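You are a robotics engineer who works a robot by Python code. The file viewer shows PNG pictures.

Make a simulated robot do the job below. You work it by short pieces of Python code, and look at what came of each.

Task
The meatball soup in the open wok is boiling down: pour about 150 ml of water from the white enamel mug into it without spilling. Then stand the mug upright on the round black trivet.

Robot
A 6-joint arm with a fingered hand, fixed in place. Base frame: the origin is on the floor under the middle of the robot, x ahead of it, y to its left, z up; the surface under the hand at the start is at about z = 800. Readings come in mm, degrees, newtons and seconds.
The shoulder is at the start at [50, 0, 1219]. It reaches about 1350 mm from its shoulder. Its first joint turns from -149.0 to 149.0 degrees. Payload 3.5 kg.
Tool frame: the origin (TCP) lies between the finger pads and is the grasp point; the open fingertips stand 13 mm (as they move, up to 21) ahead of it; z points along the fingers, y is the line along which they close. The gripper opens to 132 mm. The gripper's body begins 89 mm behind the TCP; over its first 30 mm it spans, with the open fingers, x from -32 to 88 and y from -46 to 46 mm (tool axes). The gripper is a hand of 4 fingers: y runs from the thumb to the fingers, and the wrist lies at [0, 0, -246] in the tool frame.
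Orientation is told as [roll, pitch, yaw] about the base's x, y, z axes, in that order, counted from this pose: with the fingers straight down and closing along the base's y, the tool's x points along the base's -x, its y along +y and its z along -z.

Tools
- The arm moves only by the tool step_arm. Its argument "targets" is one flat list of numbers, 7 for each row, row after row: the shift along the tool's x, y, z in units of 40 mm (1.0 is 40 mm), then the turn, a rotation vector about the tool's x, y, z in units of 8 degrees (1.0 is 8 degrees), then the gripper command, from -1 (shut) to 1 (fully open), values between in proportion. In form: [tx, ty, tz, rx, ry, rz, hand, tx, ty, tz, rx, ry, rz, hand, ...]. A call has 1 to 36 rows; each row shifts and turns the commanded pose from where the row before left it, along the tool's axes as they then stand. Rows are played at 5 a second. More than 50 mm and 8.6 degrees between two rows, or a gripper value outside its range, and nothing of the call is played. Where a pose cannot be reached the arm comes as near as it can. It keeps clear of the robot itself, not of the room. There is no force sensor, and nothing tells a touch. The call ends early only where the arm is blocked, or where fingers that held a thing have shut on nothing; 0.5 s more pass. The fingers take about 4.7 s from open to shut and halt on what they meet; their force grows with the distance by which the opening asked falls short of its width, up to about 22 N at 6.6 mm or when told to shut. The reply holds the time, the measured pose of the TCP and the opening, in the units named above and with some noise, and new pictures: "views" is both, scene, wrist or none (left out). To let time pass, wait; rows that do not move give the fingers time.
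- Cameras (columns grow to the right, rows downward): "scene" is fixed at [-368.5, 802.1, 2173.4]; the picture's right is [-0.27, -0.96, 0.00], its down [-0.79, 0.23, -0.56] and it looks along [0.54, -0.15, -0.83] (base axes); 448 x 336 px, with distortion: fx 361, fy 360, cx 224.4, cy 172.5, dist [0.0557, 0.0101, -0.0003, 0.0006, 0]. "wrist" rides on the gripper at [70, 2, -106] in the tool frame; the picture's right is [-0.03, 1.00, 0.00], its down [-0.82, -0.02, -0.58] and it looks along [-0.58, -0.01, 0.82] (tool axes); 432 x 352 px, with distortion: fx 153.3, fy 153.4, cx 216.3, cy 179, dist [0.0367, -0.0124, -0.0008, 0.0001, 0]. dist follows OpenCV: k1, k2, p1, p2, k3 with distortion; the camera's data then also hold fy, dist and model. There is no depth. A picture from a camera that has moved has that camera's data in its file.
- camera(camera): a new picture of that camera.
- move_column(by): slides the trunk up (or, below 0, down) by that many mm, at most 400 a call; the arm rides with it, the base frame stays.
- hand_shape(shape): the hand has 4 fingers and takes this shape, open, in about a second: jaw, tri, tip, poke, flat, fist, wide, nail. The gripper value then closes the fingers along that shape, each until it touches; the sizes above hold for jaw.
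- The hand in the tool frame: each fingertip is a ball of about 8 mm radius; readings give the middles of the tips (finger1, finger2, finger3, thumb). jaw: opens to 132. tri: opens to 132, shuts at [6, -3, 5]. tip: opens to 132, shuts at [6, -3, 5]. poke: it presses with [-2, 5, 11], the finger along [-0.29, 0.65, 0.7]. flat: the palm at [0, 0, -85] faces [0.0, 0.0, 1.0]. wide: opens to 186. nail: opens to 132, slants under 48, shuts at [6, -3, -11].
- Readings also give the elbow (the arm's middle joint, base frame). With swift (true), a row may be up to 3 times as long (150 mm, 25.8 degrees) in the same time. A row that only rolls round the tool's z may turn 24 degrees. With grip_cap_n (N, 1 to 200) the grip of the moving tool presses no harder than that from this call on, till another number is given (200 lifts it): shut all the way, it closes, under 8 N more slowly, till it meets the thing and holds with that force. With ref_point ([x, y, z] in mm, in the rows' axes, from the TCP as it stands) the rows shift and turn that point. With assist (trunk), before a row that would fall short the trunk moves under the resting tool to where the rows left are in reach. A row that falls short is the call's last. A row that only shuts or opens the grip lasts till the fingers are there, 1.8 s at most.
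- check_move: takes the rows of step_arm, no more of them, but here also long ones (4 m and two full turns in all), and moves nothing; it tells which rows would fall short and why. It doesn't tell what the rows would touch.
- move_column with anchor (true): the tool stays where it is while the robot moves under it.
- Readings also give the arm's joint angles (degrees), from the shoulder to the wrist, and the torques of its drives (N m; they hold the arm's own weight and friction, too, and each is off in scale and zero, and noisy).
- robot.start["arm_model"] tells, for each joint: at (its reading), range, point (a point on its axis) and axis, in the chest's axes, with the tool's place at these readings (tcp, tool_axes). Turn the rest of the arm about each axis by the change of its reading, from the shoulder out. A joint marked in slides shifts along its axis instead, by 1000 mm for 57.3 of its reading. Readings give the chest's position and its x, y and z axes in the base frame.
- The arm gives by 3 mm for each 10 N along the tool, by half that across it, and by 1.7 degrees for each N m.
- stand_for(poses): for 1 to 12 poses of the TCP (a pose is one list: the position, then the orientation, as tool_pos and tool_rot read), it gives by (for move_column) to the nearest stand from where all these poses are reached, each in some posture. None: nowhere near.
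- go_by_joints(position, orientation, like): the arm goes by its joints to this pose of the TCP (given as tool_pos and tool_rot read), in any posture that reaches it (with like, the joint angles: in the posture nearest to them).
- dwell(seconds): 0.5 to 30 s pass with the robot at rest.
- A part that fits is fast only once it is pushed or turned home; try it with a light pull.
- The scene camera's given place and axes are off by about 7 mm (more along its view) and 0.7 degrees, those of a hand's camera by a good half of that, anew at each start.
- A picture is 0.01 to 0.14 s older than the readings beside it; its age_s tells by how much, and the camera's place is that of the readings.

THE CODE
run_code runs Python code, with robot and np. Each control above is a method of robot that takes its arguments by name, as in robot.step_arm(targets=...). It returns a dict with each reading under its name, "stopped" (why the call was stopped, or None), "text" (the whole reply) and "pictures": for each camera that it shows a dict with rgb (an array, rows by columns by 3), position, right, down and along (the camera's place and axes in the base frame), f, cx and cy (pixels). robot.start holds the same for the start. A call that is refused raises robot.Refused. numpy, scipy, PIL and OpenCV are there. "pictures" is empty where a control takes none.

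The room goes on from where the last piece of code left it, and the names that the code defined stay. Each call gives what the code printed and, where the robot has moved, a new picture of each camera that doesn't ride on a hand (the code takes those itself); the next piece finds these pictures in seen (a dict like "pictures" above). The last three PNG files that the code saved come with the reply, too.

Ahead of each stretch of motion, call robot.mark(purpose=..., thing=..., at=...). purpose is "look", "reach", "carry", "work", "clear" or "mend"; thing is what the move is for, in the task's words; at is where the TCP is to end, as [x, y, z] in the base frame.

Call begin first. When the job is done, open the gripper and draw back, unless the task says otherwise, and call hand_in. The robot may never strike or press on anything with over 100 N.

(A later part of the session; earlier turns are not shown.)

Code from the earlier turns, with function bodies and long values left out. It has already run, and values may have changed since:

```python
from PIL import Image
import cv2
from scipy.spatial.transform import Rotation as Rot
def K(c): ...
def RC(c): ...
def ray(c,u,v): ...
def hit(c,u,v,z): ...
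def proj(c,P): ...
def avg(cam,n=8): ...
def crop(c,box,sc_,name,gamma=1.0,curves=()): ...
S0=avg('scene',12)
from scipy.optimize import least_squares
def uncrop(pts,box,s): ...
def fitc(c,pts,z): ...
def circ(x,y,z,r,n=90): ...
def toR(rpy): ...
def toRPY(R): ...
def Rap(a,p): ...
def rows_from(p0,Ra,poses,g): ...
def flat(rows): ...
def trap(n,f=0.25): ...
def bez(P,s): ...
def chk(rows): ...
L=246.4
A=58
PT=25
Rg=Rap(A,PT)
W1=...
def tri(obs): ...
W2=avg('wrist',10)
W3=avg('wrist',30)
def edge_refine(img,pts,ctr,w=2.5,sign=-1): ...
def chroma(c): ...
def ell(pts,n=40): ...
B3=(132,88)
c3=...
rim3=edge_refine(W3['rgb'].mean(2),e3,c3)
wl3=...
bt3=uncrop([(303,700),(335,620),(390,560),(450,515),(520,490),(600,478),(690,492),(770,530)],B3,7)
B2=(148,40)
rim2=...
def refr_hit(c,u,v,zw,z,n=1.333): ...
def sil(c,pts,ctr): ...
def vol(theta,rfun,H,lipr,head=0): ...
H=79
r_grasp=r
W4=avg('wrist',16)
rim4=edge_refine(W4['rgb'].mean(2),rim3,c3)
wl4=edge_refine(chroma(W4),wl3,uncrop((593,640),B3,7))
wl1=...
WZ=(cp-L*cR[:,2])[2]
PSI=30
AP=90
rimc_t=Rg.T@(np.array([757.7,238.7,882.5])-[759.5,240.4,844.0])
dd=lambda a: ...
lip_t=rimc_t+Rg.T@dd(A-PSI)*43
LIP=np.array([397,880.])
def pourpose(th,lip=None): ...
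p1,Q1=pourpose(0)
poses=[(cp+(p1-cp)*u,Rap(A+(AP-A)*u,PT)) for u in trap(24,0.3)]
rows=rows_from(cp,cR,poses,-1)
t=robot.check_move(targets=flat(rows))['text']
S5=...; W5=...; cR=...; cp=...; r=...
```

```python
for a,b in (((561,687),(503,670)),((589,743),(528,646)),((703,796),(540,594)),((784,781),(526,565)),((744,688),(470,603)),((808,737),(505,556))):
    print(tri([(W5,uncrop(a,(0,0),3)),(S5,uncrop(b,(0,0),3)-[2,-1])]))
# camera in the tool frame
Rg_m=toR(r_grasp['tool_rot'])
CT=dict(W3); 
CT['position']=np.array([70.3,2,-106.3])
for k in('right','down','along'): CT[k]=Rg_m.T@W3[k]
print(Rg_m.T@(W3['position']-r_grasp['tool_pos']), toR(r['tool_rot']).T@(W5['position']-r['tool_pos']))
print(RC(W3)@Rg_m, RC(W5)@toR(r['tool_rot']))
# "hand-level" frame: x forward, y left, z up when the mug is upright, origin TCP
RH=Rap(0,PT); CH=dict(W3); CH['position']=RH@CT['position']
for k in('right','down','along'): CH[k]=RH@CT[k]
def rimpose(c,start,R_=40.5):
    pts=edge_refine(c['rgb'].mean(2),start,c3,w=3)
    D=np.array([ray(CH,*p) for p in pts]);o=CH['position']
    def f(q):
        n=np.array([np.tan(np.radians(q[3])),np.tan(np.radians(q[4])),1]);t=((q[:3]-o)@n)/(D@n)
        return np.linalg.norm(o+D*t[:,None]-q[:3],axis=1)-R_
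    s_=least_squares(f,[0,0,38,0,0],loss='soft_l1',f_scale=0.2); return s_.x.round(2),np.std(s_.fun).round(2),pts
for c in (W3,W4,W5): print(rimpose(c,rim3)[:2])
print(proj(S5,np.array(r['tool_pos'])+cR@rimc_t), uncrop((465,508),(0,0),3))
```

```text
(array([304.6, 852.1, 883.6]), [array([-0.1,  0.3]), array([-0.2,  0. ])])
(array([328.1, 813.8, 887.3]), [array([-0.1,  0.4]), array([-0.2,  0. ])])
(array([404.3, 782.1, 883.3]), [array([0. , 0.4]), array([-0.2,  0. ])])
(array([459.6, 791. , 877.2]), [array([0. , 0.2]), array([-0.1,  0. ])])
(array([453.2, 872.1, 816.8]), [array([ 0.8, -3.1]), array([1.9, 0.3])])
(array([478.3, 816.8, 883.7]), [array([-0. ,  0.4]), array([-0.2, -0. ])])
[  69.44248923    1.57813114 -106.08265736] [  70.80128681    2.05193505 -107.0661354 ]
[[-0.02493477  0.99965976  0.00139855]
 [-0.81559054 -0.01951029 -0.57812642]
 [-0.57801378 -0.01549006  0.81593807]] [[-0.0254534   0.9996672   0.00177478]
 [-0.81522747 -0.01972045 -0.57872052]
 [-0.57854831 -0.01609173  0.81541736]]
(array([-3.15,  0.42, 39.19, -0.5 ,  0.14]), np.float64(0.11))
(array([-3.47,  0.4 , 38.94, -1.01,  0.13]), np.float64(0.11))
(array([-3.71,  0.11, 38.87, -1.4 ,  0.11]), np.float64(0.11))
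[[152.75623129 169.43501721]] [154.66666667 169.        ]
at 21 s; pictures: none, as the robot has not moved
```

```python
steps=[1.5,3.5,5,6,6,5,4,3,2.2]+[1.6]*13+[1.4,1.0,0.6]
ths=np.cumsum(steps);print(ths)
poses=[pourpose(t) for t in ths]; poses+=[poses[-1]]*2
rows=rows_from(cp,cR,poses,-1)
t=robot.check_move(targets=flat(rows))['text'];print(t)
if t.startswith('every row'):
    robot.mark(purpose='work',thing='water from the white enamel mug into the open wok',at=[float(x) for x in pourpose(65)[0]])
    r=robot.step_arm(targets=flat(rows),views='both'); print(r['text']); cp,cR=poses[-1]; print(cp,toRPY(cR)); TH=ths[-1]
    crop(r['pictures']['wrist'],(100,40,330,270),4,'wrist0.png')
    W6=avg('wrist',12); W6=avg('wrist',12); crop(W6,(100,40,330,270),4,'wrist.png')
    crop(r['pictures']['scene'],(75,110,260,270),6,'scene.png',0.8)
```

```text
[ 1.5  5.  10.  16.  22.  27.  31.  34.  36.2 37.8 39.4 41.  42.6 44.2
 45.8 47.4 49.  50.6 52.2 53.8 55.4 57.  58.4 59.4 60. ]
rows 27 max mm 17.5 max deg 6.0
every row is in reach
fingertips at the last pose, as now bent (base frame): [[409.0, 844.0, 986.0], [400.0, 809.0, 980.0], [322.0, 829.0, 1019.0], [334.0, 862.0, 1024.0]]
t: 26.5
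tool_pos: [367.9, 834.4, 1007.5]
tool_rot: [-25.9, 7.9, -107.9]
width: 70.7
shape: jaw
fingertips: [[17.9, 42.5, 4.6], [-18.6, 43.4, 4.7], [-18.7, -45.0, 4.7], [18.6, -44.1, 5.3]]
joint angles: [-61.9, 0.0, 10.3, 12.4, 26.9, -87.4, 77.3]
joint torques: [0.05, -0.17, -0.26, -0.18, 0.82, 0.12, -0.02]
elbow: [414.2, 682.6, 1225.5]
joints allow a turn about the tool's z of: [90.0, -250.0]
trunk travel left (down, up): [-890.0, 80.0]
chest position: [0.4, -0.4, 1225.3]
chest axes: [[1.0, 0.0, -0.0001], [0.0, 1.0, -0.0002], [0.0001, 0.0002, 1.0]]
[ 369.60778297  833.86721256 1005.74775111] [ -25.9180497     7.82744885 -107.68439553]
at 29 s; pictures: scene, wrist0.png, wrist.png, scene.png
```

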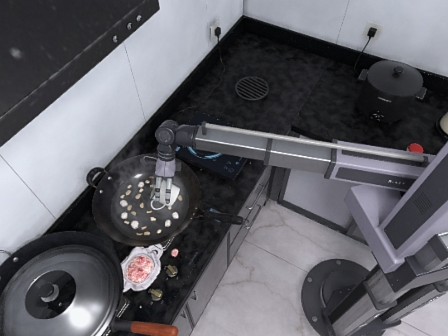

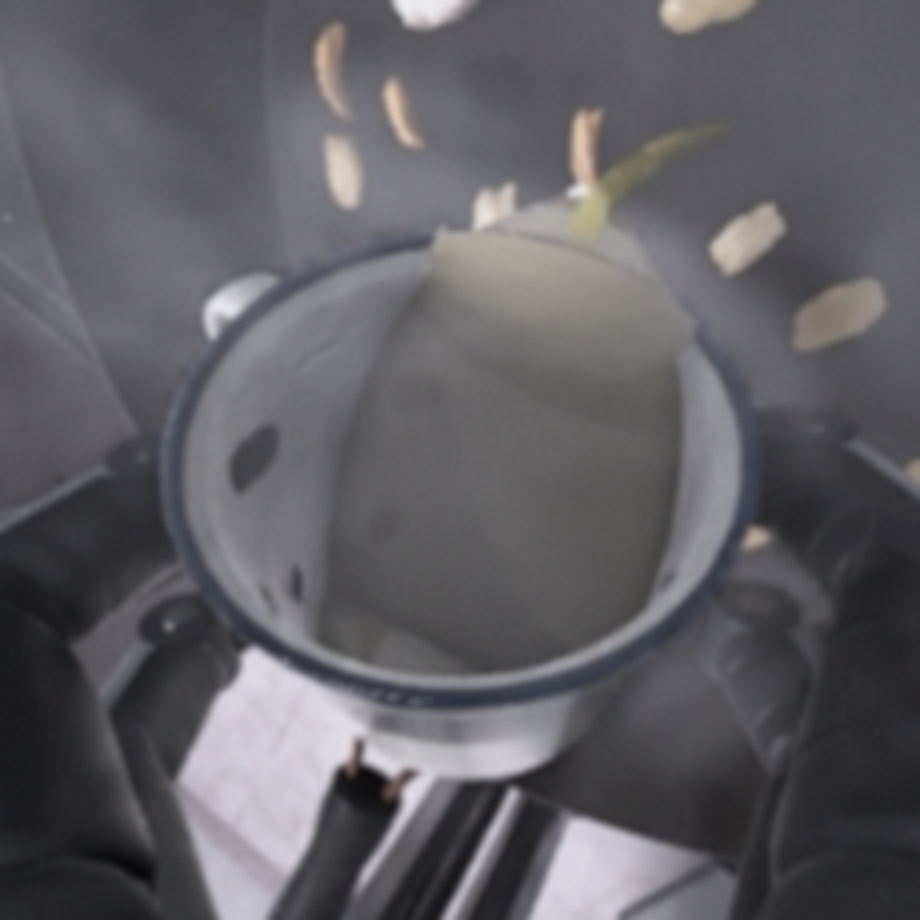

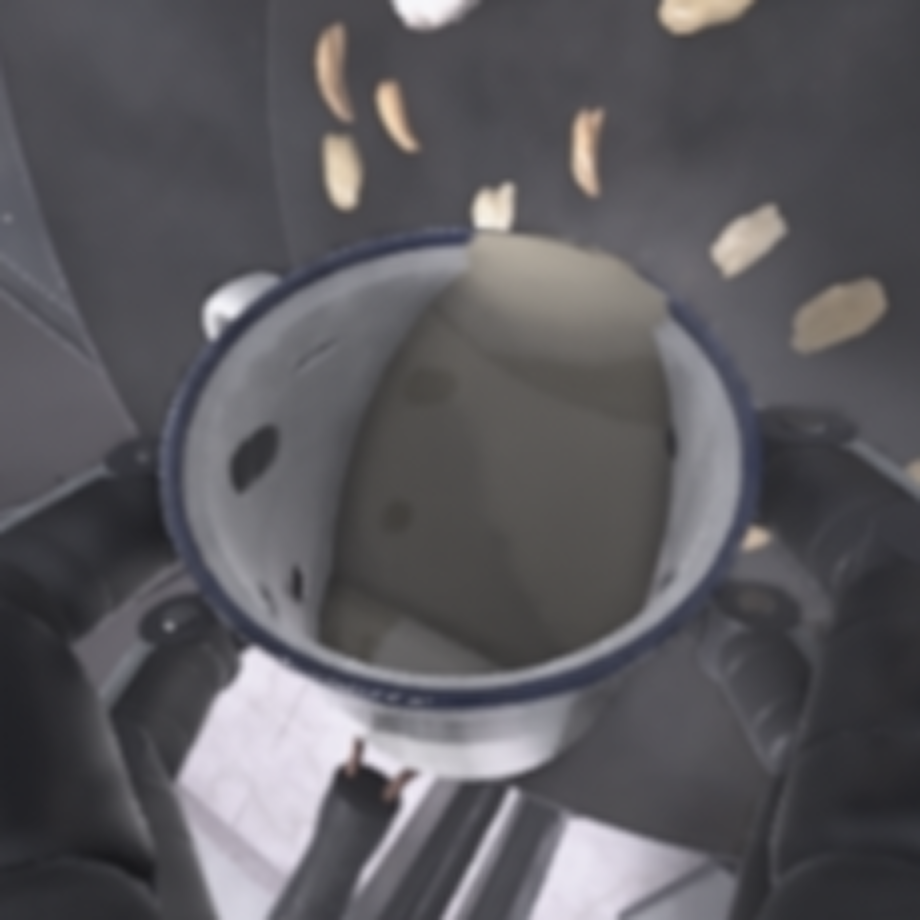

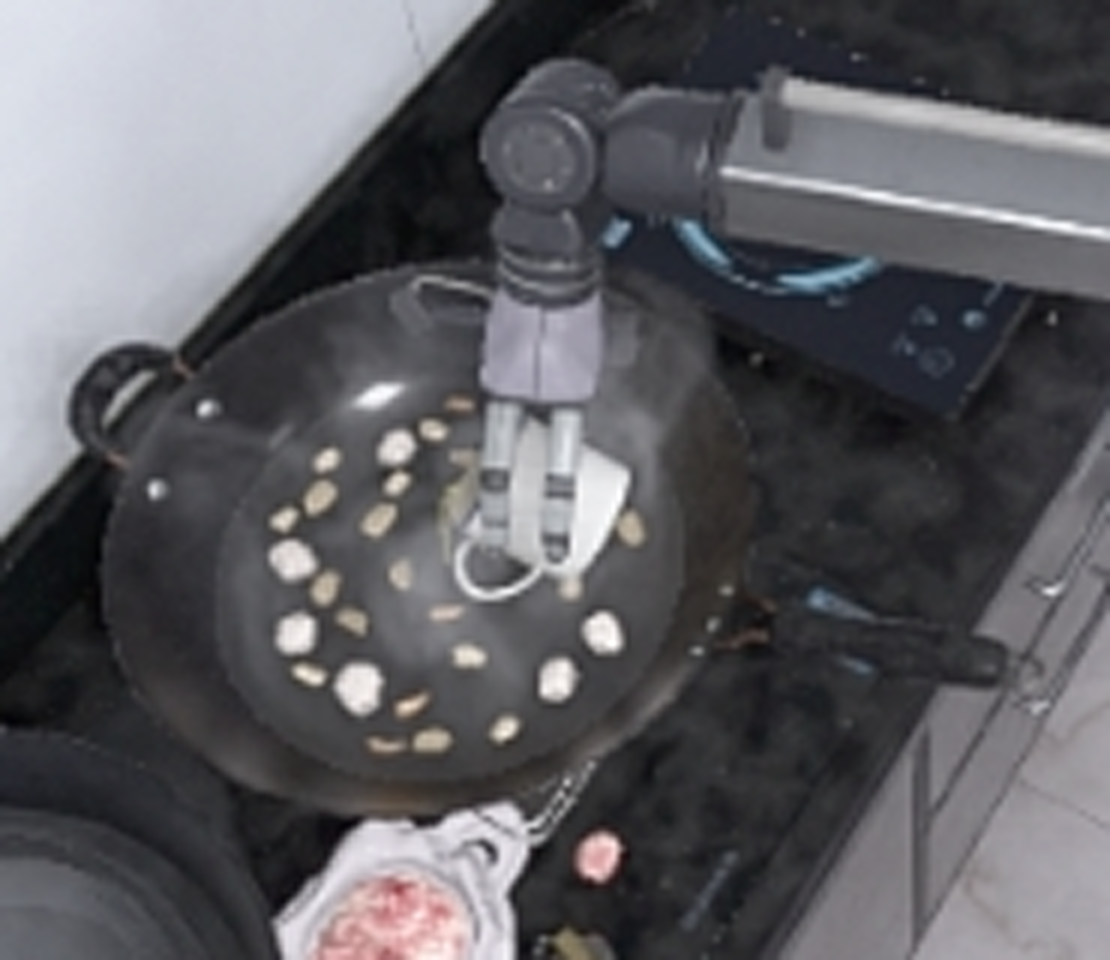

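```python
W6=avg('wrist',20)
q6,sd,pts6=rimpose(W6,rim3); print(q6,sd)
c=dict(W6); c['rgb']=np.clip((W6['rgb']-40)*2,0,255); crop(c,(132,88,298,244),7,'mug.png')
e2=np.clip((chroma(W6)[88:244,132:298]+0.1)/0.3,0,1)*255
Image.fromarray(cv2.resize(e2.astype(np.uint8),None,fx=7,fy=7,interpolation=cv2.INTER_CUBIC)).save('e2.png')
print(robot.camera(camera='wrist').get('t'))
```

```text
[-3.71  0.26 39.1  -1.65  0.88] 0.65
None
at 34 s; pictures: mug.png, e2.png
```

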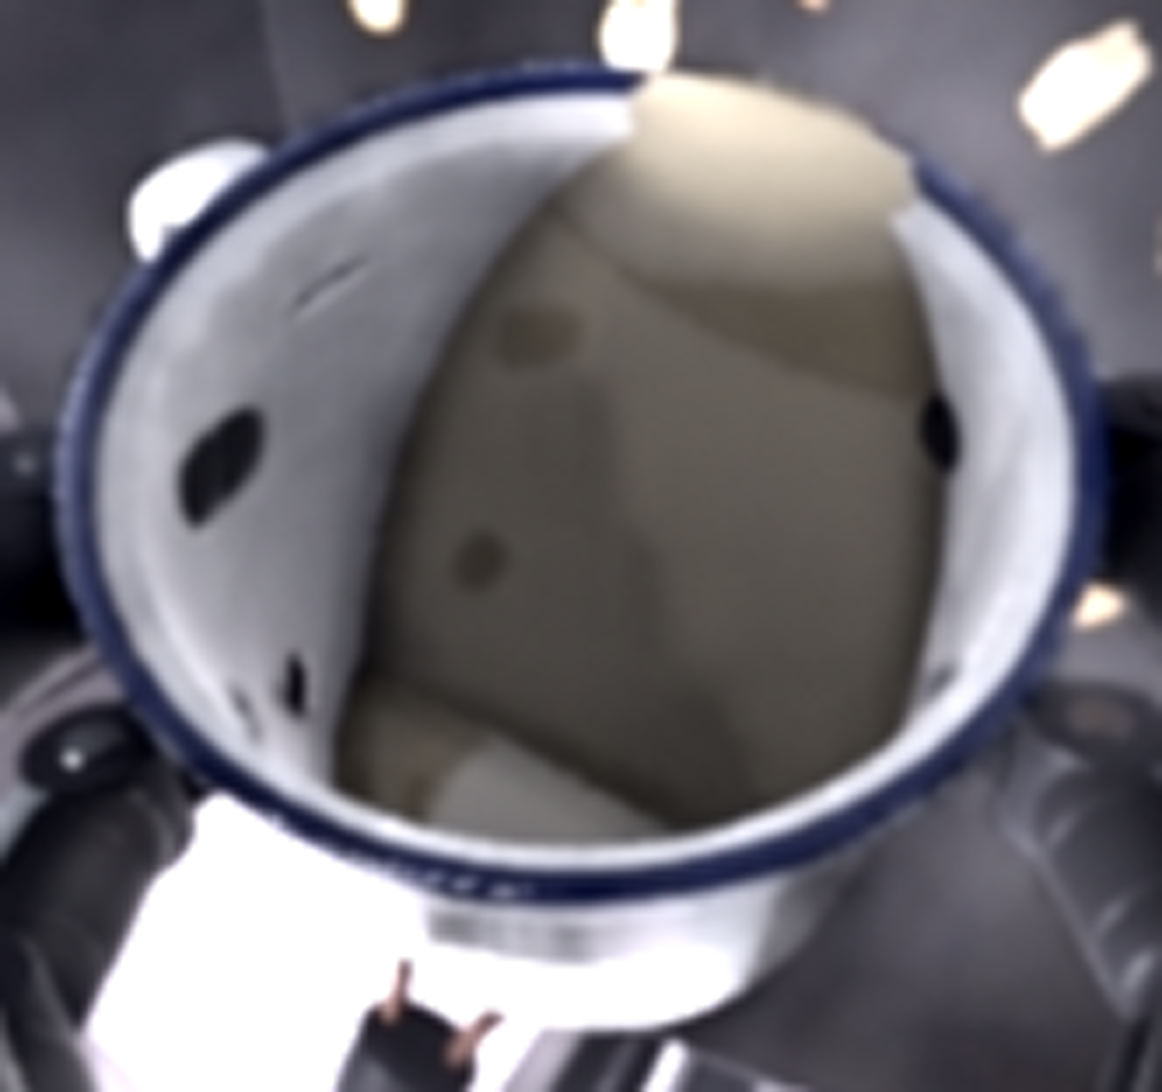

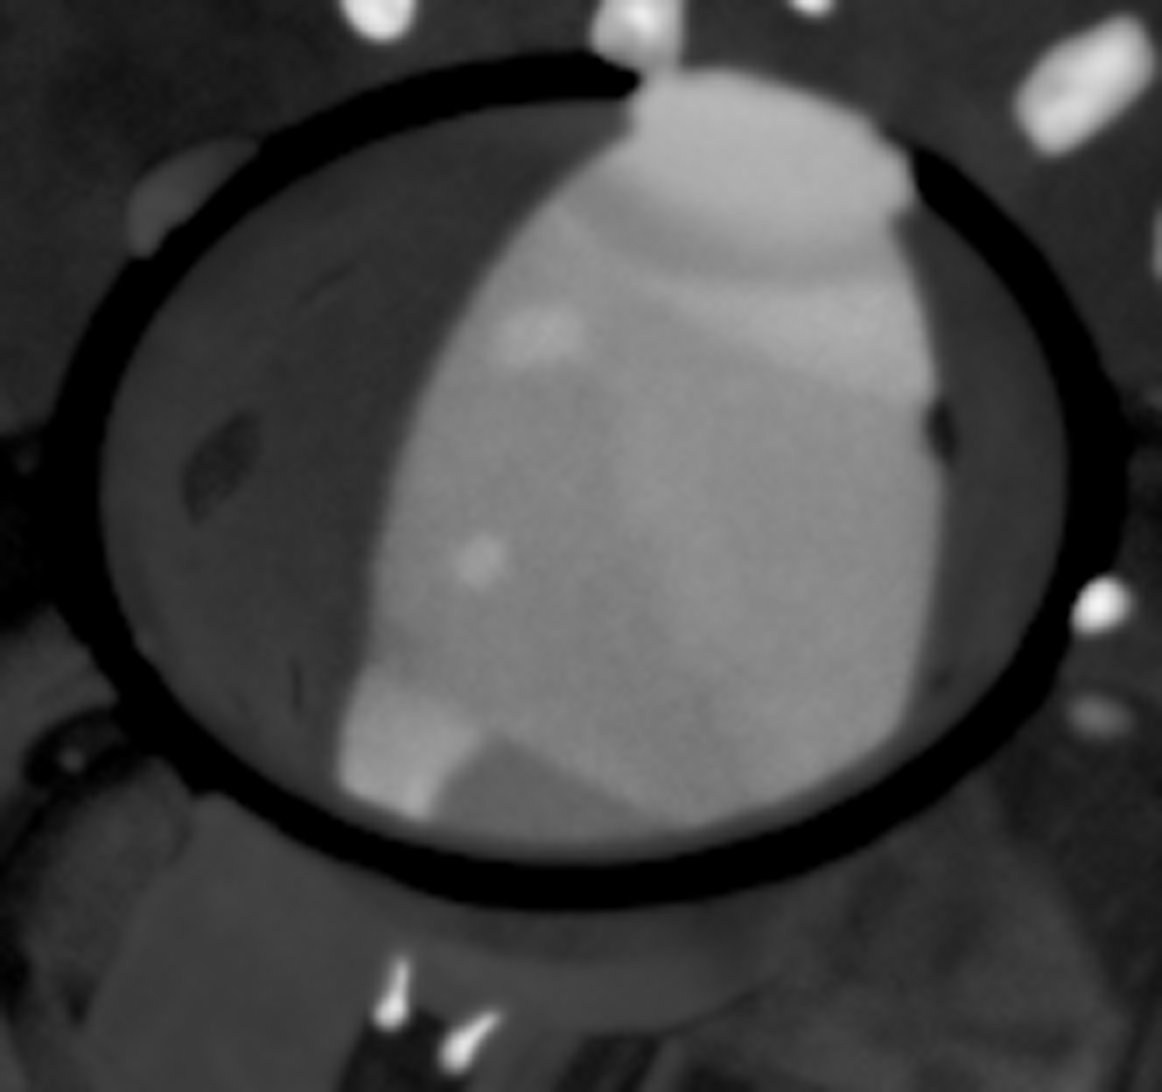

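```python
q=np.array([-3.71,0.15,38.9,-1.4,0.2]); ax=np.array([np.tan(np.radians(q[3])),np.tan(np.radians(q[4])),1]); ax/=np.linalg.norm(ax)
up=RH@toR(r['tool_rot']).T@[0,0,1]; up2=RC(CH).T@RC(W6)@[0,0,1]
print('tilt',np.degrees(np.arccos(up@ax)),np.degrees(np.arccos(up2@ax)))
up=(up+up2)/2; up/=np.linalg.norm(up); th6=np.degrees(np.arccos(up@ax))
def cylhit(p,r_):
    d=ray(CH,*p);o=CH['position']-q[:3]; dp=d-(d@ax)*ax; op=o-(o@ax)*ax
    a,b,c_=dp@dp,2*dp@op,op@op-r_*r_; t=(-b+np.sqrt(b*b-4*a*c_))/(2*a); return o+t*d
ep=edge_refine(chroma(W6),uncrop([(560,190),(500,255),(440,355),(395,470),(375,580),(368,650),(910,275),(932,360),(945,510),(933,610),(912,700)],B3,7),uncrop((680,500),B3,7))
dl=-(up-(up@ax)*ax); dl/=np.linalg.norm(dl)
for r_ in (36.5,37.3,38,39):
    P=np.array([cylhit(p,r_) for p in ep]); h=P@up; hm=h.mean()
    dep=[]
    for p in uncrop([(372,662),(500,728),(670,818)],B3,7):
        d=ray(CH,*p);o=CH['position']-q[:3]; X=o+d*(hm-o@up)/(d@up); dep.append(-X@ax)
    head=hm-(41*dl)@up
    up5=RC(CH).T@RC(W5)@[0,0,1]
    wl5=edge_refine(chroma(W5),wl3,uncrop((593,640),B3,7)); fb=-np.array([cylhit(p,r_) for p in wl5])@up5
    print('r',r_,'h',h.round(1),'head',head.round(2),'depth',np.round(dep,1),'freeboard',fb.round(1))
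    for H in (np.mean(dep),78):
        rf=lambda z:np.interp(z,[0,H-6,H],[r_,r_,41])
        V0=np.pi*r_**2*(H-fb.mean())/1000
        print('   H',round(H,1),'V0',V0.round(),[(60+k,round(V0-vol(th6+k,rf,H,41,head))) for k in (0,4,5,6,7,8,9,10,12)])
```

```text
tilt 58.61431289812558 58.54253589517174
r 36.5 h [-29.9 -30.3 -29.9 -29.7 -30.9 -31.  -29.4 -29.4 -29.  -28.4 -26.7] head 5.48 depth [68.3 68.1 68.1] freeboard [34.3 31.2 29.6 27.5 28.4 27.6 28.  28.4 28.5 28.3 25.1]
   H 68.2 V0 165.0 [(60, 84), (64, 100), (65, 103), (66, 107), (67, 110), (68, 114), (69, 117), (70, 120), (72, 126)]
   H 78 V0 206.0 [(60, 98), (64, 118), (65, 123), (66, 127), (67, 132), (68, 137), (69, 141), (70, 145), (72, 153)]
r 37.3 h [-30.8 -31.2 -30.9 -30.8 -32.2 -32.4 -30.7 -31.  -31.2 -31.4 -31.5] head 3.71 depth [70.5 70.3 70.3] freeboard [36.4 32.7 30.6 28.3 29.2 28.4 28.9 29.4 29.7 30.2 28.5]
   H 70.4 V0 176.0 [(60, 94), (64, 110), (65, 114), (66, 117), (67, 121), (68, 125), (69, 128), (70, 131), (72, 137)]
   H 78 V0 209.0 [(60, 105), (64, 126), (65, 130), (66, 135), (67, 139), (68, 144), (69, 148), (70, 152), (72, 160)]
r 38 h [-31.6 -32.1 -31.7 -31.8 -33.3 -33.7 -31.9 -32.3 -33.1 -33.8 -35. ] head 2.25 depth [72.4 72.2 72.2] freeboard [38.1 33.9 31.6 29.1 29.9 29.1 29.6 30.2 30.8 31.7 31.1]
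   H 72.2 V0 185.0 [(60, 102), (64, 119), (65, 123), (66, 127), (67, 130), (68, 134), (69, 138), (70, 141), (72, 148)]
   H 78 V0 211.0 [(60, 112), (64, 132), (65, 136), (66, 141), (67, 145), (68, 150), (69, 154), (70, 158), (72, 166)]
r 39 h [-32.7 -33.2 -32.9 -33.1 -34.8 -35.5 -33.5 -34.2 -35.6 -37.1 -39.4] head 0.26 depth [74.9 74.7 74.7] freeboard [40.5 35.7 32.9 30.2 30.9 30.1 30.7 31.4 32.3 33.9 34.5]
   H 74.7 V0 199.0 [(60, 114), (64, 132), (65, 136), (66, 140), (67, 144), (68, 148), (69, 152), (70, 155), (72, 162)]
   H 78 V0 215.0 [(60, 120), (64, 140), (65, 144), (66, 149), (67, 153), (68, 158), (69, 162), (70, 166), (72, 173)]
at 34 s; pictures: none, as the robot has not moved
```

```python
def lin(c): return ((np.array(c['rgb'],float)/255)**2.2)[...,:2].mean(2)
def gam(c): return np.array(c['rgb'],float)[...,:2].mean(2)
e1_,c1_=ell(uncrop([(165,430),(260,215),(490,130),(720,215),(818,420),(730,625),(500,722),(260,635)],(190,175),18),32)
eS,cS=ell(uncrop([(315,320),(400,220),(485,203),(630,265),(660,335),(580,425),(490,440),(400,425)],(250,95),20),32)
eS5,cS5=ell(uncrop([(429,510),(440,486),(466,478),(492,485),(503,505),(492,529),(466,539),(440,531)],(0,0),3),32)
for f in (lin,gam):
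    a1=edge_refine(f(W1),e1_,c1_,w=1.2); a2=edge_refine(f(W2),rim2,uncrop((490,330),B2,8),w=1.2); a3=edge_refine(f(W3),rim3,c3,w=1.2)
    aS=edge_refine(f(S0),eS,cS,w=1.0); aS5=edge_refine(f(S5),eS5,cS5,w=1.0)
    # same orientation and plumb line for both views, as commanded
    Ca=dict(W1);Cb=dict(W2);Cc=dict(W3)
    for k in('right','down','along'): Ca[k]=Cb[k]=(W1[k]+W2[k])/2
    Ca['position']=np.array([690,117.7,1223.3]);Cb['position']=np.array([690,117.7,952.3]); Cc['position']=np.array([726,183.4,952.3])
    for D in (69.5,71,72.5,74,75.5): print(D,fitc(Ca,a1,952.3-D),fitc(Cb,a2,952.3-D)[0],fitc(Cc,a3,952.3-D)[0])
    print('scene',fitc(S0,aS,880),fitc(S5,aS5,1158))
# counter specks seen in the two low views
for a,b in (((775,547),(831,776)),((755,611),(790,856)),((194,466),(100,640)),((742,494),(797,712)),((593,548),(596,774)),((204,453),(116,621))):
    print(tri([(Cb,uncrop(a,(0,0),3)),(Cc,uncrop(b,(0,0),3))]))
print(tri([(Ca,uncrop((455,538),(0,0),3)),(Cb,uncrop((189,214),(0,0),3))]),tri([(Cc,uncrop((93,331),(0,0),3)),(Cb,uncrop((189,214),(0,0),3))]))
crop(S5,(135,150,180,195),20,'mug.png')
```

```text
69.5 (array([760.5, 242.3,  42.2]), np.float64(0.72)) [756.8 236.8  40.2] [757.3 238.1  40.2]
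71 (array([760.8, 242.9,  42.4]), np.float64(0.72)) [758.3 239.4  41.1] [758.  239.3  41.1]
72.5 (array([761.1, 243.4,  42.5]), np.float64(0.72)) [759.7 241.9  42. ] [758.7 240.5  42. ]
74 (array([761.4, 244. ,  42.7]), np.float64(0.73)) [761.2 244.5  42.8] [759.4 241.7  42.8]
75.5 (array([761.7, 244.5,  42.9]), np.float64(0.73)) [762.6 247.1  43.7] [760.1 242.9  43.7]
scene (array([767.6, 226. ,  41. ]), np.float64(1.79)) (array([378.6, 837.1,  42.1]), np.float64(0.95))
69.5 (array([761. , 242.4,  42.9]), np.float64(0.95)) [757.1 237.2  40.6] [757.4 238.3  40.5]
71 (array([761.3, 243. ,  43.1]), np.float64(0.95)) [758.5 239.8  41.5] [758.1 239.5  41.4]
72.5 (array([761.6, 243.5,  43.3]), np.float64(0.96)) [760.  242.3  42.4] [758.8 240.7  42.3]
74 (array([761.9, 244.1,  43.5]), np.float64(0.96)) [761.4 244.9  43.2] [759.5 241.8  43.1]
75.5 (array([762.3, 244.6,  43.6]), np.float64(0.96)) [762.9 247.5  44.1] [760.1 243.   44. ]
scene (array([768. , 225.8,  41.7]), np.float64(1.89)) (array([378.8, 837.1,  42.4]), np.float64(0.96))
(array([769.5, 163. , 802.7]), [array([ 0.2, -0.1]), array([-0.3, -0. ])])
(array([751.1, 151.3, 789. ]), [array([-1.7,  0.2]), array([ 2.2, -0. ])])
(array([594.1, 324.2, 802.7]), [array([-0.2, -0.1]), array([0.3, 0. ])])
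(array([767.8, 181.7, 816.1]), [array([ 1.2, -0.3]), array([-1.6,  0.2])])
(array([713.2, 199.3, 803.1]), [array([ 0.2, -0. ]), array([-0.2, -0. ])])
(array([598.9, 329. , 802.9]), [array([0.1, 0. ]), array([-0.1, -0. ])])
(array([643.8, 399.7, 854. ]), [array([-0.3,  0.2]), array([ 1. , -0.3])]) (array([643.3, 395.6, 855.5]), [array([0.2, 0.1]), array([-0.1, -0.1])])
at 34 s; pictures: mug.png
```

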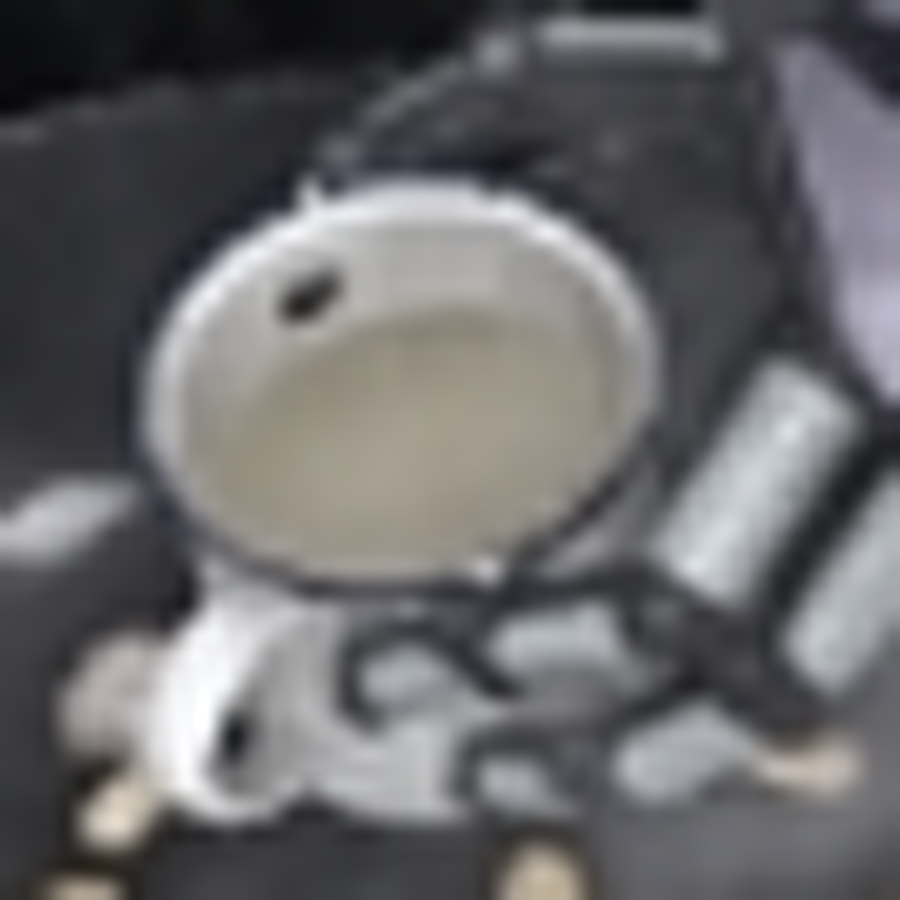

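```python
ths=list(60+np.cumsum([0.8,1.6,1.9,1.9,1.8,1.3,0.7]))+[70]*11+list(70*(1-trap(14,0.3)))
poses=[pourpose(t) for t in ths]
rows=rows_from(cp,cR,poses,-1)
t=robot.check_move(targets=flat(rows))['text'];print(t)
if t.startswith('every row'):
    robot.mark(purpose='work',thing='water from the white enamel mug into the open wok',at=[float(x) for x in poses[-1][0]])
    r=robot.step_arm(targets=flat(rows),views='none'); print(r['text']); cp,cR=poses[-1]; print(cp,toRPY(cR))
    W7=avg('wrist',16); crop(W7,(132,88,298,244),7,'mug.png')
    e2=np.clip((chroma(W7)[88:244,132:298]+0.05)/0.3,0,1)*255
    Image.fromarray(cv2.resize(e2.astype(np.uint8),None,fx=7,fy=7,interpolation=cv2.INTER_CUBIC)).save('e2.png')
    print(rimpose(W7,rim3)[:2])
```

```text
rows 32 max mm 19.4 max deg 6.8
every row is in reach
fingertips at the last pose, as now bent (base frame): [[418.0, 858.0, 1136.0], [420.0, 843.0, 1104.0], [331.0, 843.0, 1104.0], [332.0, 858.0, 1137.0]]
t: 43.9
tool_pos: [375.3, 846.5, 1121.6]
tool_rot: [0.0, 65.2, -89.9]
width: 70.8
shape: jaw
fingertips: [[17.9, 42.5, 4.6], [-18.6, 43.4, 4.7], [-18.7, -45.0, 4.7], [18.6, -44.1, 5.3]]
joint angles: [-62.3, 0.0, 5.4, 7.4, 45.3, -36.6, 38.5]
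joint torques: [-0.32, -0.18, -0.18, 0.28, 0.78, 0.98, -0.01]
elbow: [327.6, 532.3, 1220.6]
joints allow a turn about the tool's z of: [130.0, -210.0]
trunk travel left (down, up): [-890.0, 80.0]
chest position: [0.2, 0.5, 1224.9]
chest axes: [[1.0, 0.0, -0.0001], [0.0, 1.0, -0.0001], [0.0001, 0.0001, 1.0]]
[ 376.12562382  845.15644408 1121.16686031] [  0.  65. -90.]
(array([-3.77,  0.13, 39.01, -1.28,  0.05]), np.float64(0.11))
at 44 s; pictures: scene, mug.png, e2.png
```

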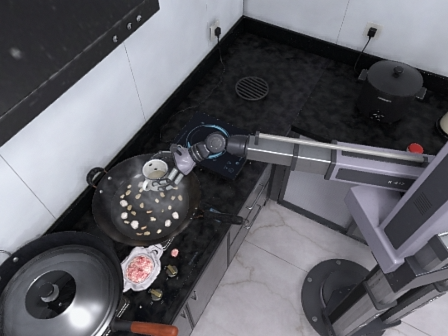

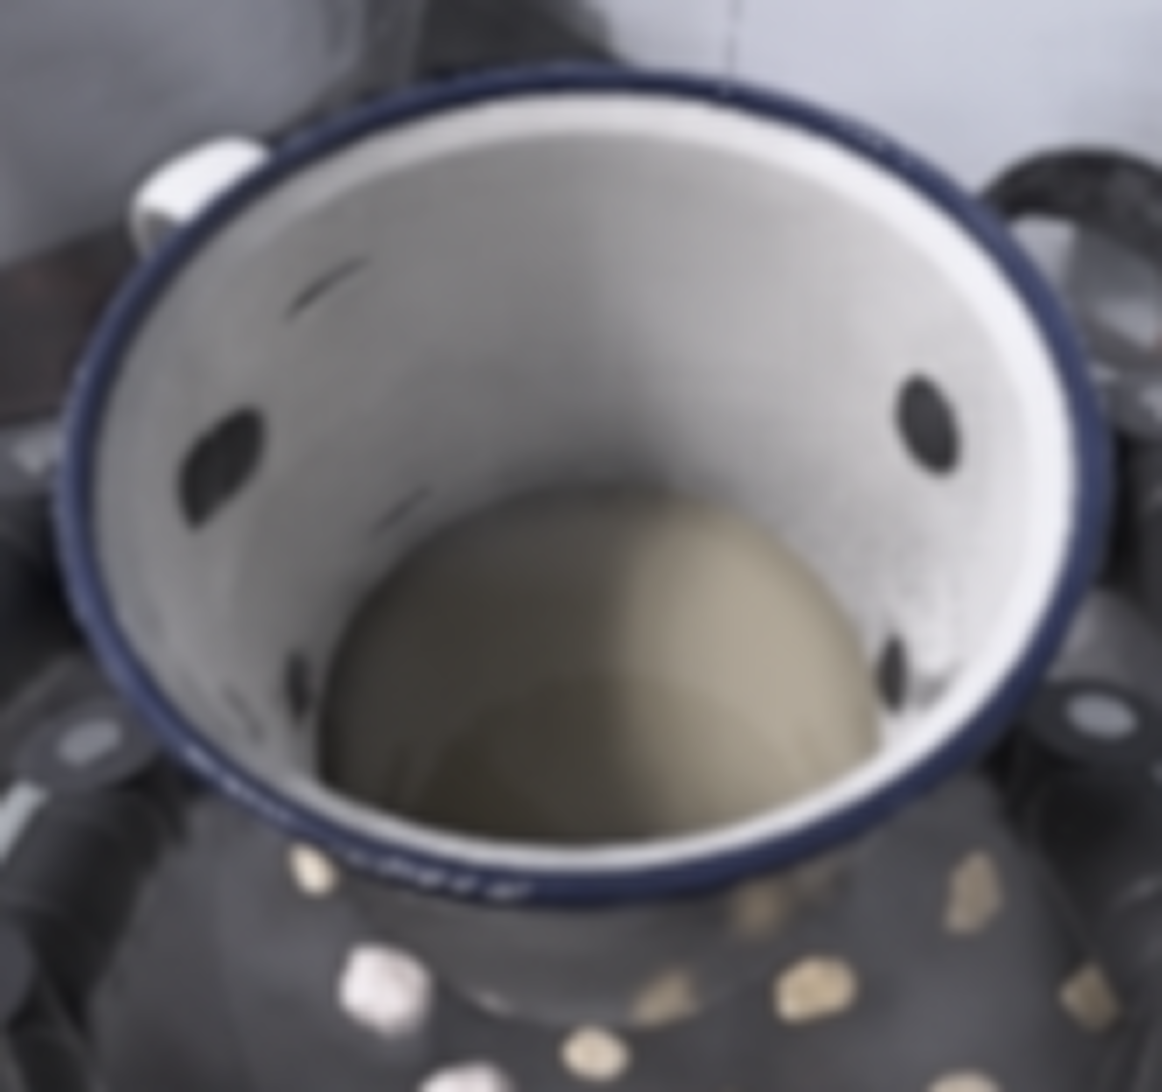

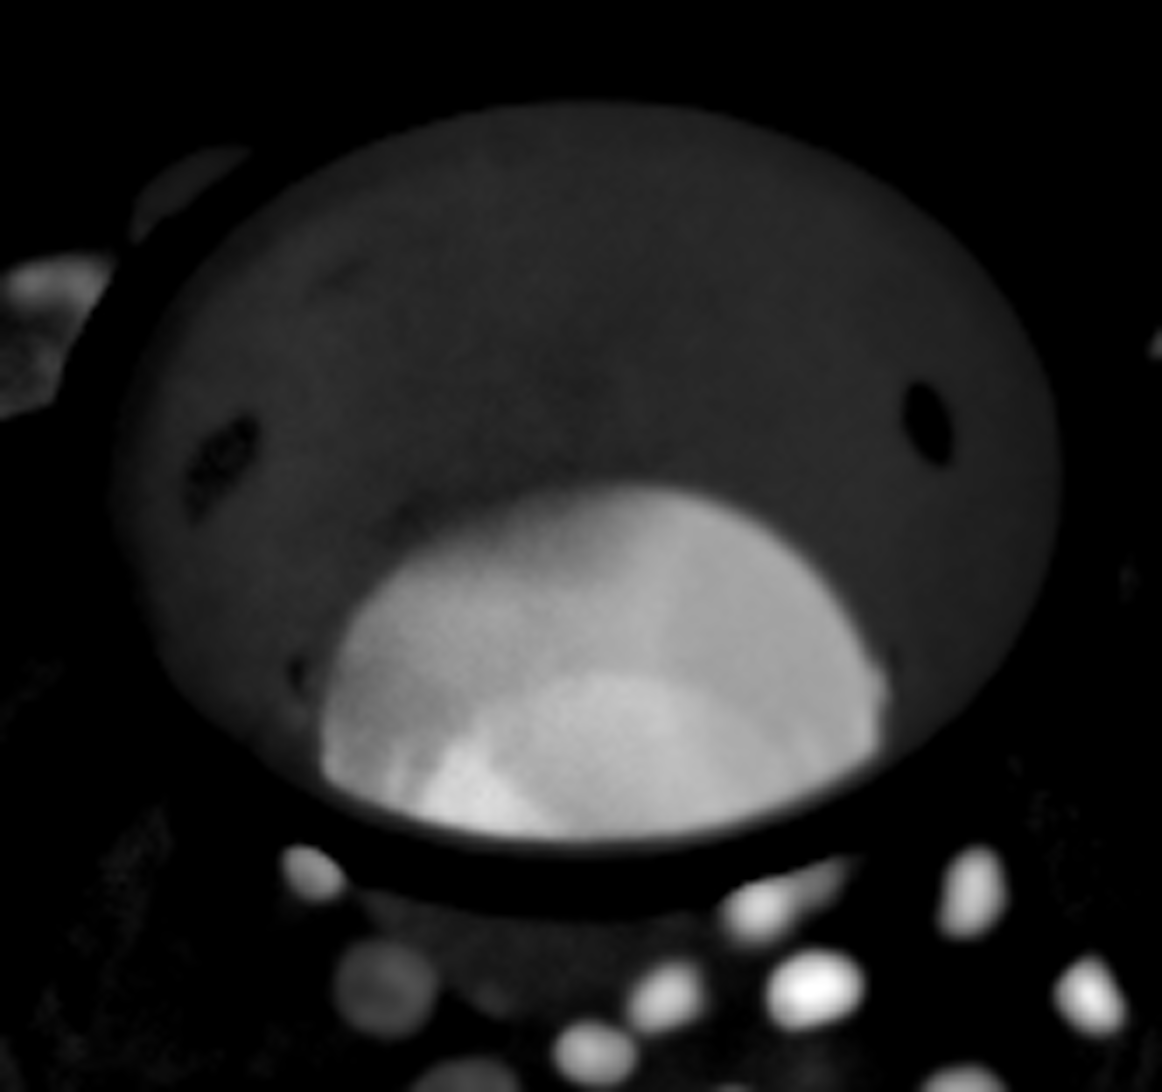

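```python
W7=avg('wrist',20)
wl7=edge_refine(chroma(W7),uncrop([(320,740),(335,655),(385,575),(450,520),(530,490),(610,481),(690,492),(770,532),(830,595),(862,655)],B3,7),uncrop((598,750),B3,7),w=2)
for r_ in (36.5,37.3,38):
    fb7=-np.array([cylhit(p,r_) for p in wl7])@(RC(CH).T@RC(W7)@[0,0,1]); fb5=-np.array([cylhit(p,r_) for p in wl5])@up5
    dh=np.median(fb7[3:-2])-np.median(fb5[3:-2]); print(r_,fb7.round(1),dh.round(1),[(k,round(np.pi*r_**2*dh/1000*k**3)) for k in (1.03,1.045,1.06)])
Cc['rgb']=W3['rgb']
crop(W3,(275,40,432,150),8,'t3.png',0.7); crop(W2,(262,22,410,112),8,'t2.png',0.7); crop(W1,(240,128,320,195),14,'t1.png',0.7)
```

```text
36.5 [58.6 60.3 61.1 59.8 60.4 60.6 59.  58.6 58.7 58.1] 31.6 [(1.03, 145), (1.045, 151), (1.06, 158)]
37.3 [61.9 62.2 62.5 61.  61.5 61.6 60.1 59.9 60.4 60.5] 32.0 [(1.03, 153), (1.045, 159), (1.06, 166)]
38 [64.6 63.9 63.7 62.  62.4 62.6 61.  61.  61.8 62.4] 32.3 [(1.03, 160), (1.045, 167), (1.06, 174)]
at 44 s; pictures: t3.png, t2.png, t1.png
```

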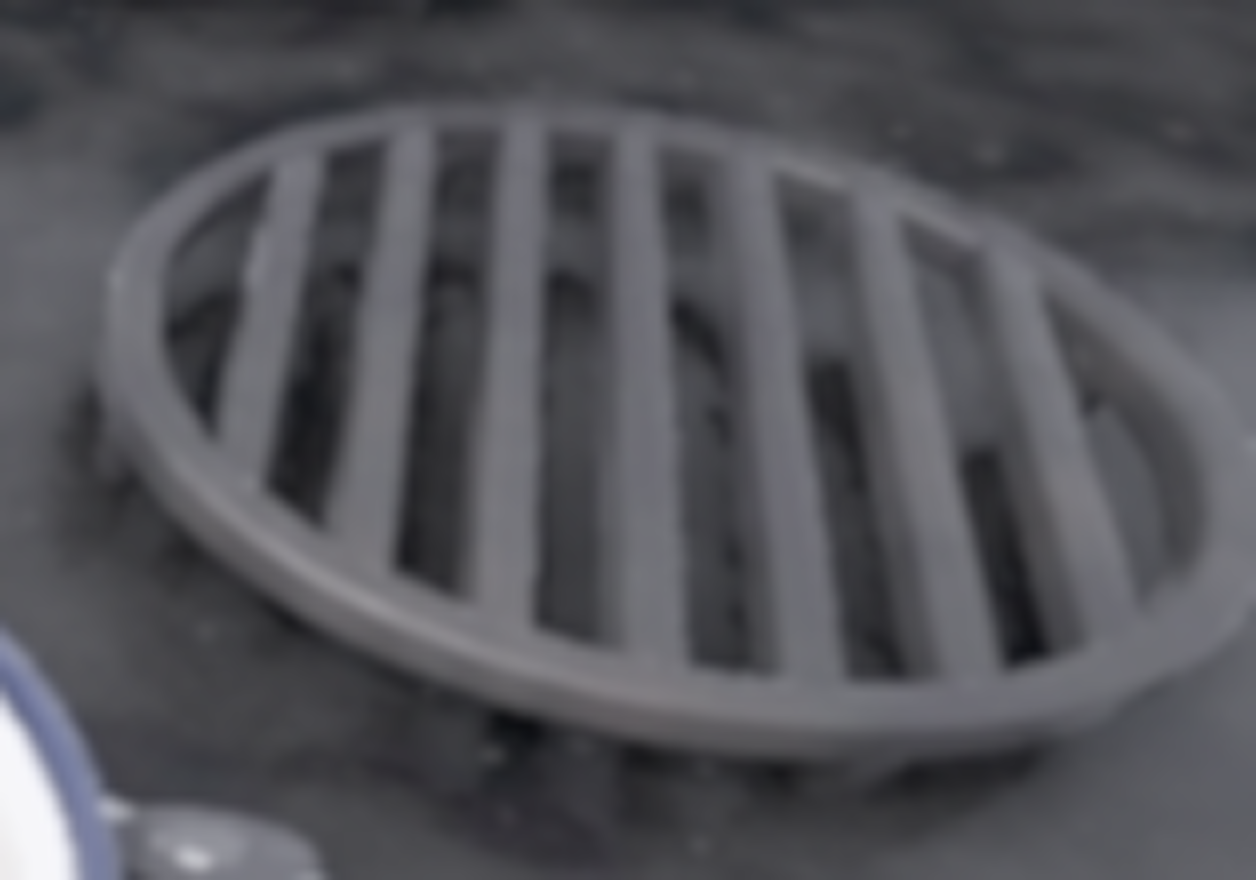

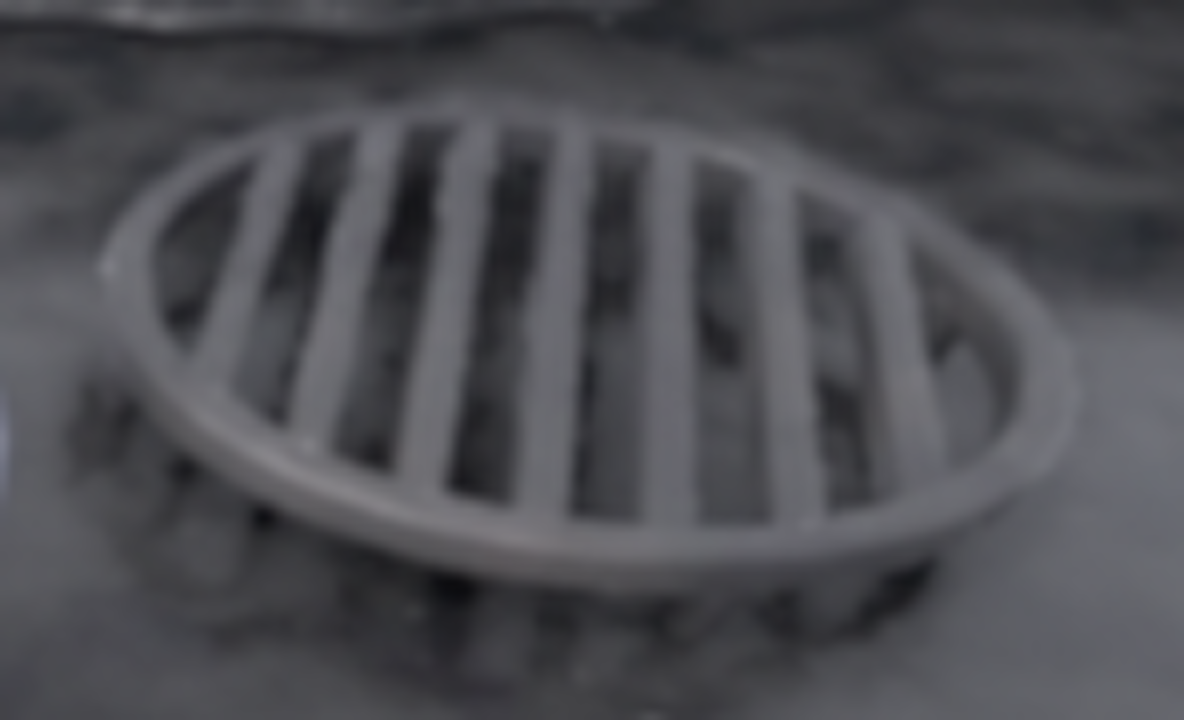

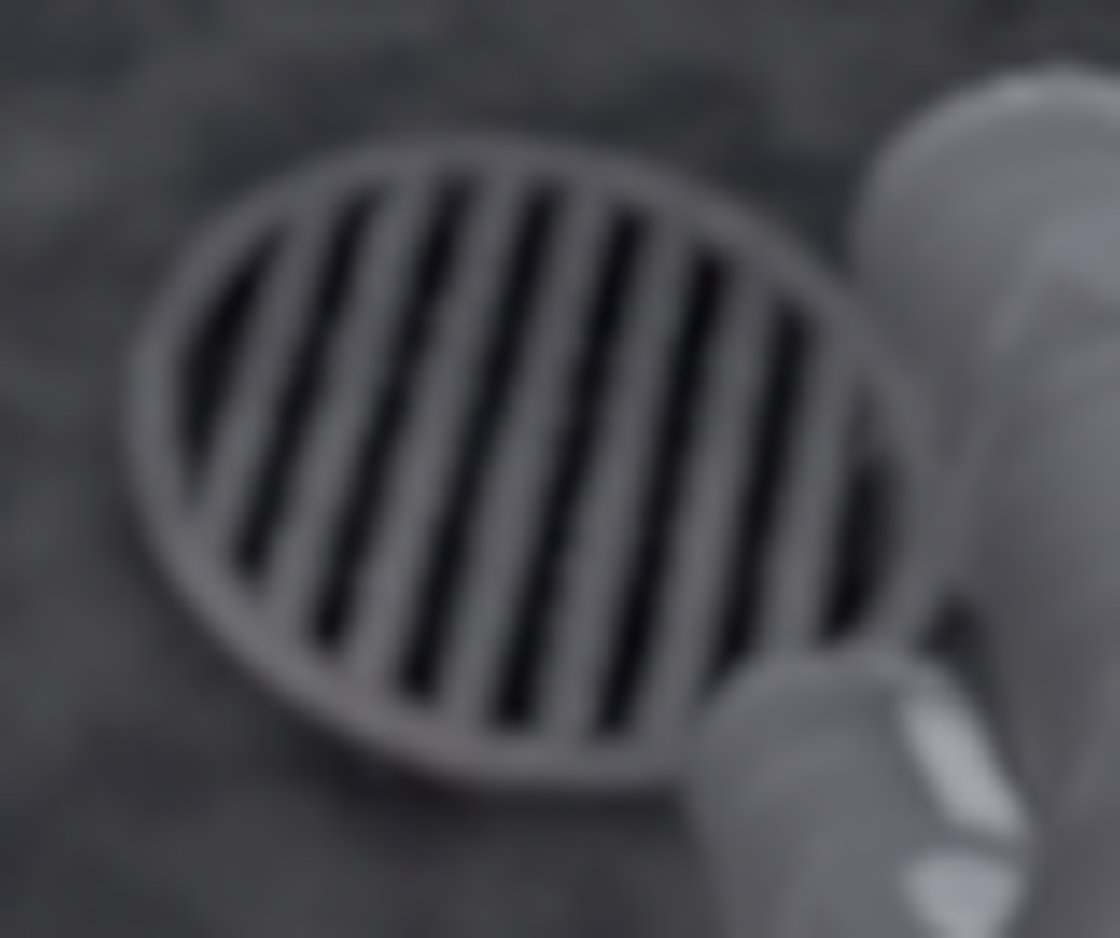

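```python
for a3_,a2_,a1_ in (((265,487),(228,400),(230,570)),((395,568),(333,455),(308,645)),((535,625),(445,490),(397,697)),((692,668),(572,517),(492,728)),((848,683),(698,525),(592,740))):
    o3=(Cc,uncrop(a3_,(275,40),8));o2=(Cb,uncrop(a2_,(262,22),8));o1=(Ca,uncrop(a1_,(240,128),14))
    print(tri([o3,o2])[0],tri([o1,o2])[0],tri([o1,o2,o3]))
AT=35
Qt=Rap(AT,PT); pt=np.array([1005,266,cp[2]])
poses=[(cp+(pt-cp)*u,Rap(AP+(AT-AP)*u,PT)) for u in trap(26,0.27)]
rows=rows_from(cp,cR,poses,-1)
t=robot.check_move(targets=flat(rows))['text'];print(t)
if t.startswith('every row'):
    robot.mark(purpose='carry',thing='white enamel mug to the round black trivet',at=[1005,266,863])
    r=robot.step_arm(targets=flat(rows),views='none'); print(r['text']); cp,cR=poses[-1]; print(cp,toRPY(cR))
    W8=avg('wrist',12); crop(W8,(0,0,432,352),3,'wrist.png',0.7,[circ(1005,266,821,91)])
```

```text
[929.2 282.3 820. ] [930.  281.9 819.7] (array([930. , 282.1, 819.7]), [array([-0.3, -0.2]), array([0.5, 0. ]), array([0.2, 0.2])])
[929.6 256.8 820.3] [931.7 257.3 819.4] (array([931.9, 257.5, 819.1]), [array([-0.2, -0.1]), array([0.3, 0.2]), array([ 0.2, -0.1])])
[933.7 235.9 821.7] [938.5 237.1 819.6] (array([938.8, 237.3, 818.9]), [array([-0.3, -0.1]), array([0.4, 0.6]), array([ 0.4, -0.4])])
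[943.9 217.7 821.7] [950.9 220.  818.6] (array([950.9, 219.7, 818. ]), [array([-0.1,  0.1]), array([0.1, 0.6]), array([ 0.1, -1. ])])
[958.1 203.7 821.9] [966.5 206.2 818.3] (array([966.3, 205.7, 817.9]), [array([0. , 0.2]), array([0.1, 0.5]), array([-0.2, -1.2])])
rows 26 max mm 43.2 max deg 2.8
every row is in reach
fingertips at the last pose, as now bent (base frame): [[1039.0, 240.0, 1135.0], [1028.0, 229.0, 1103.0], [977.0, 302.0, 1103.0], [990.0, 310.0, 1136.0]]
t: 49.3
tool_pos: [1004.4, 266.5, 1120.7]
tool_rot: [0.4, 64.8, -144.5]
width: 70.7
shape: jaw
fingertips: [[17.9, 42.5, 4.6], [-18.6, 43.4, 4.7], [-18.7, -45.0, 4.7], [18.6, -44.1, 5.3]]
joint angles: [-10.2, 0.0, 7.9, 9.5, 41.9, -34.9, 42.2]
joint torques: [-0.46, -0.14, -0.35, -0.31, 0.62, 0.99, 0.03]
elbow: [723.3, 121.1, 1226.2]
joints allow a turn about the tool's z of: [130.0, -210.0]
trunk travel left (down, up): [-890.0, 80.0]
chest position: [-1.5, 0.3, 1225.7]
chest axes: [[1.0, 0.0, -0.0002], [0.0, 1.0, 0.0], [0.0002, 0.0, 1.0]]
[1005.          266.         1121.16686031] [   0.   65. -145.]
at 49 s; pictures: scene, wrist.png
```

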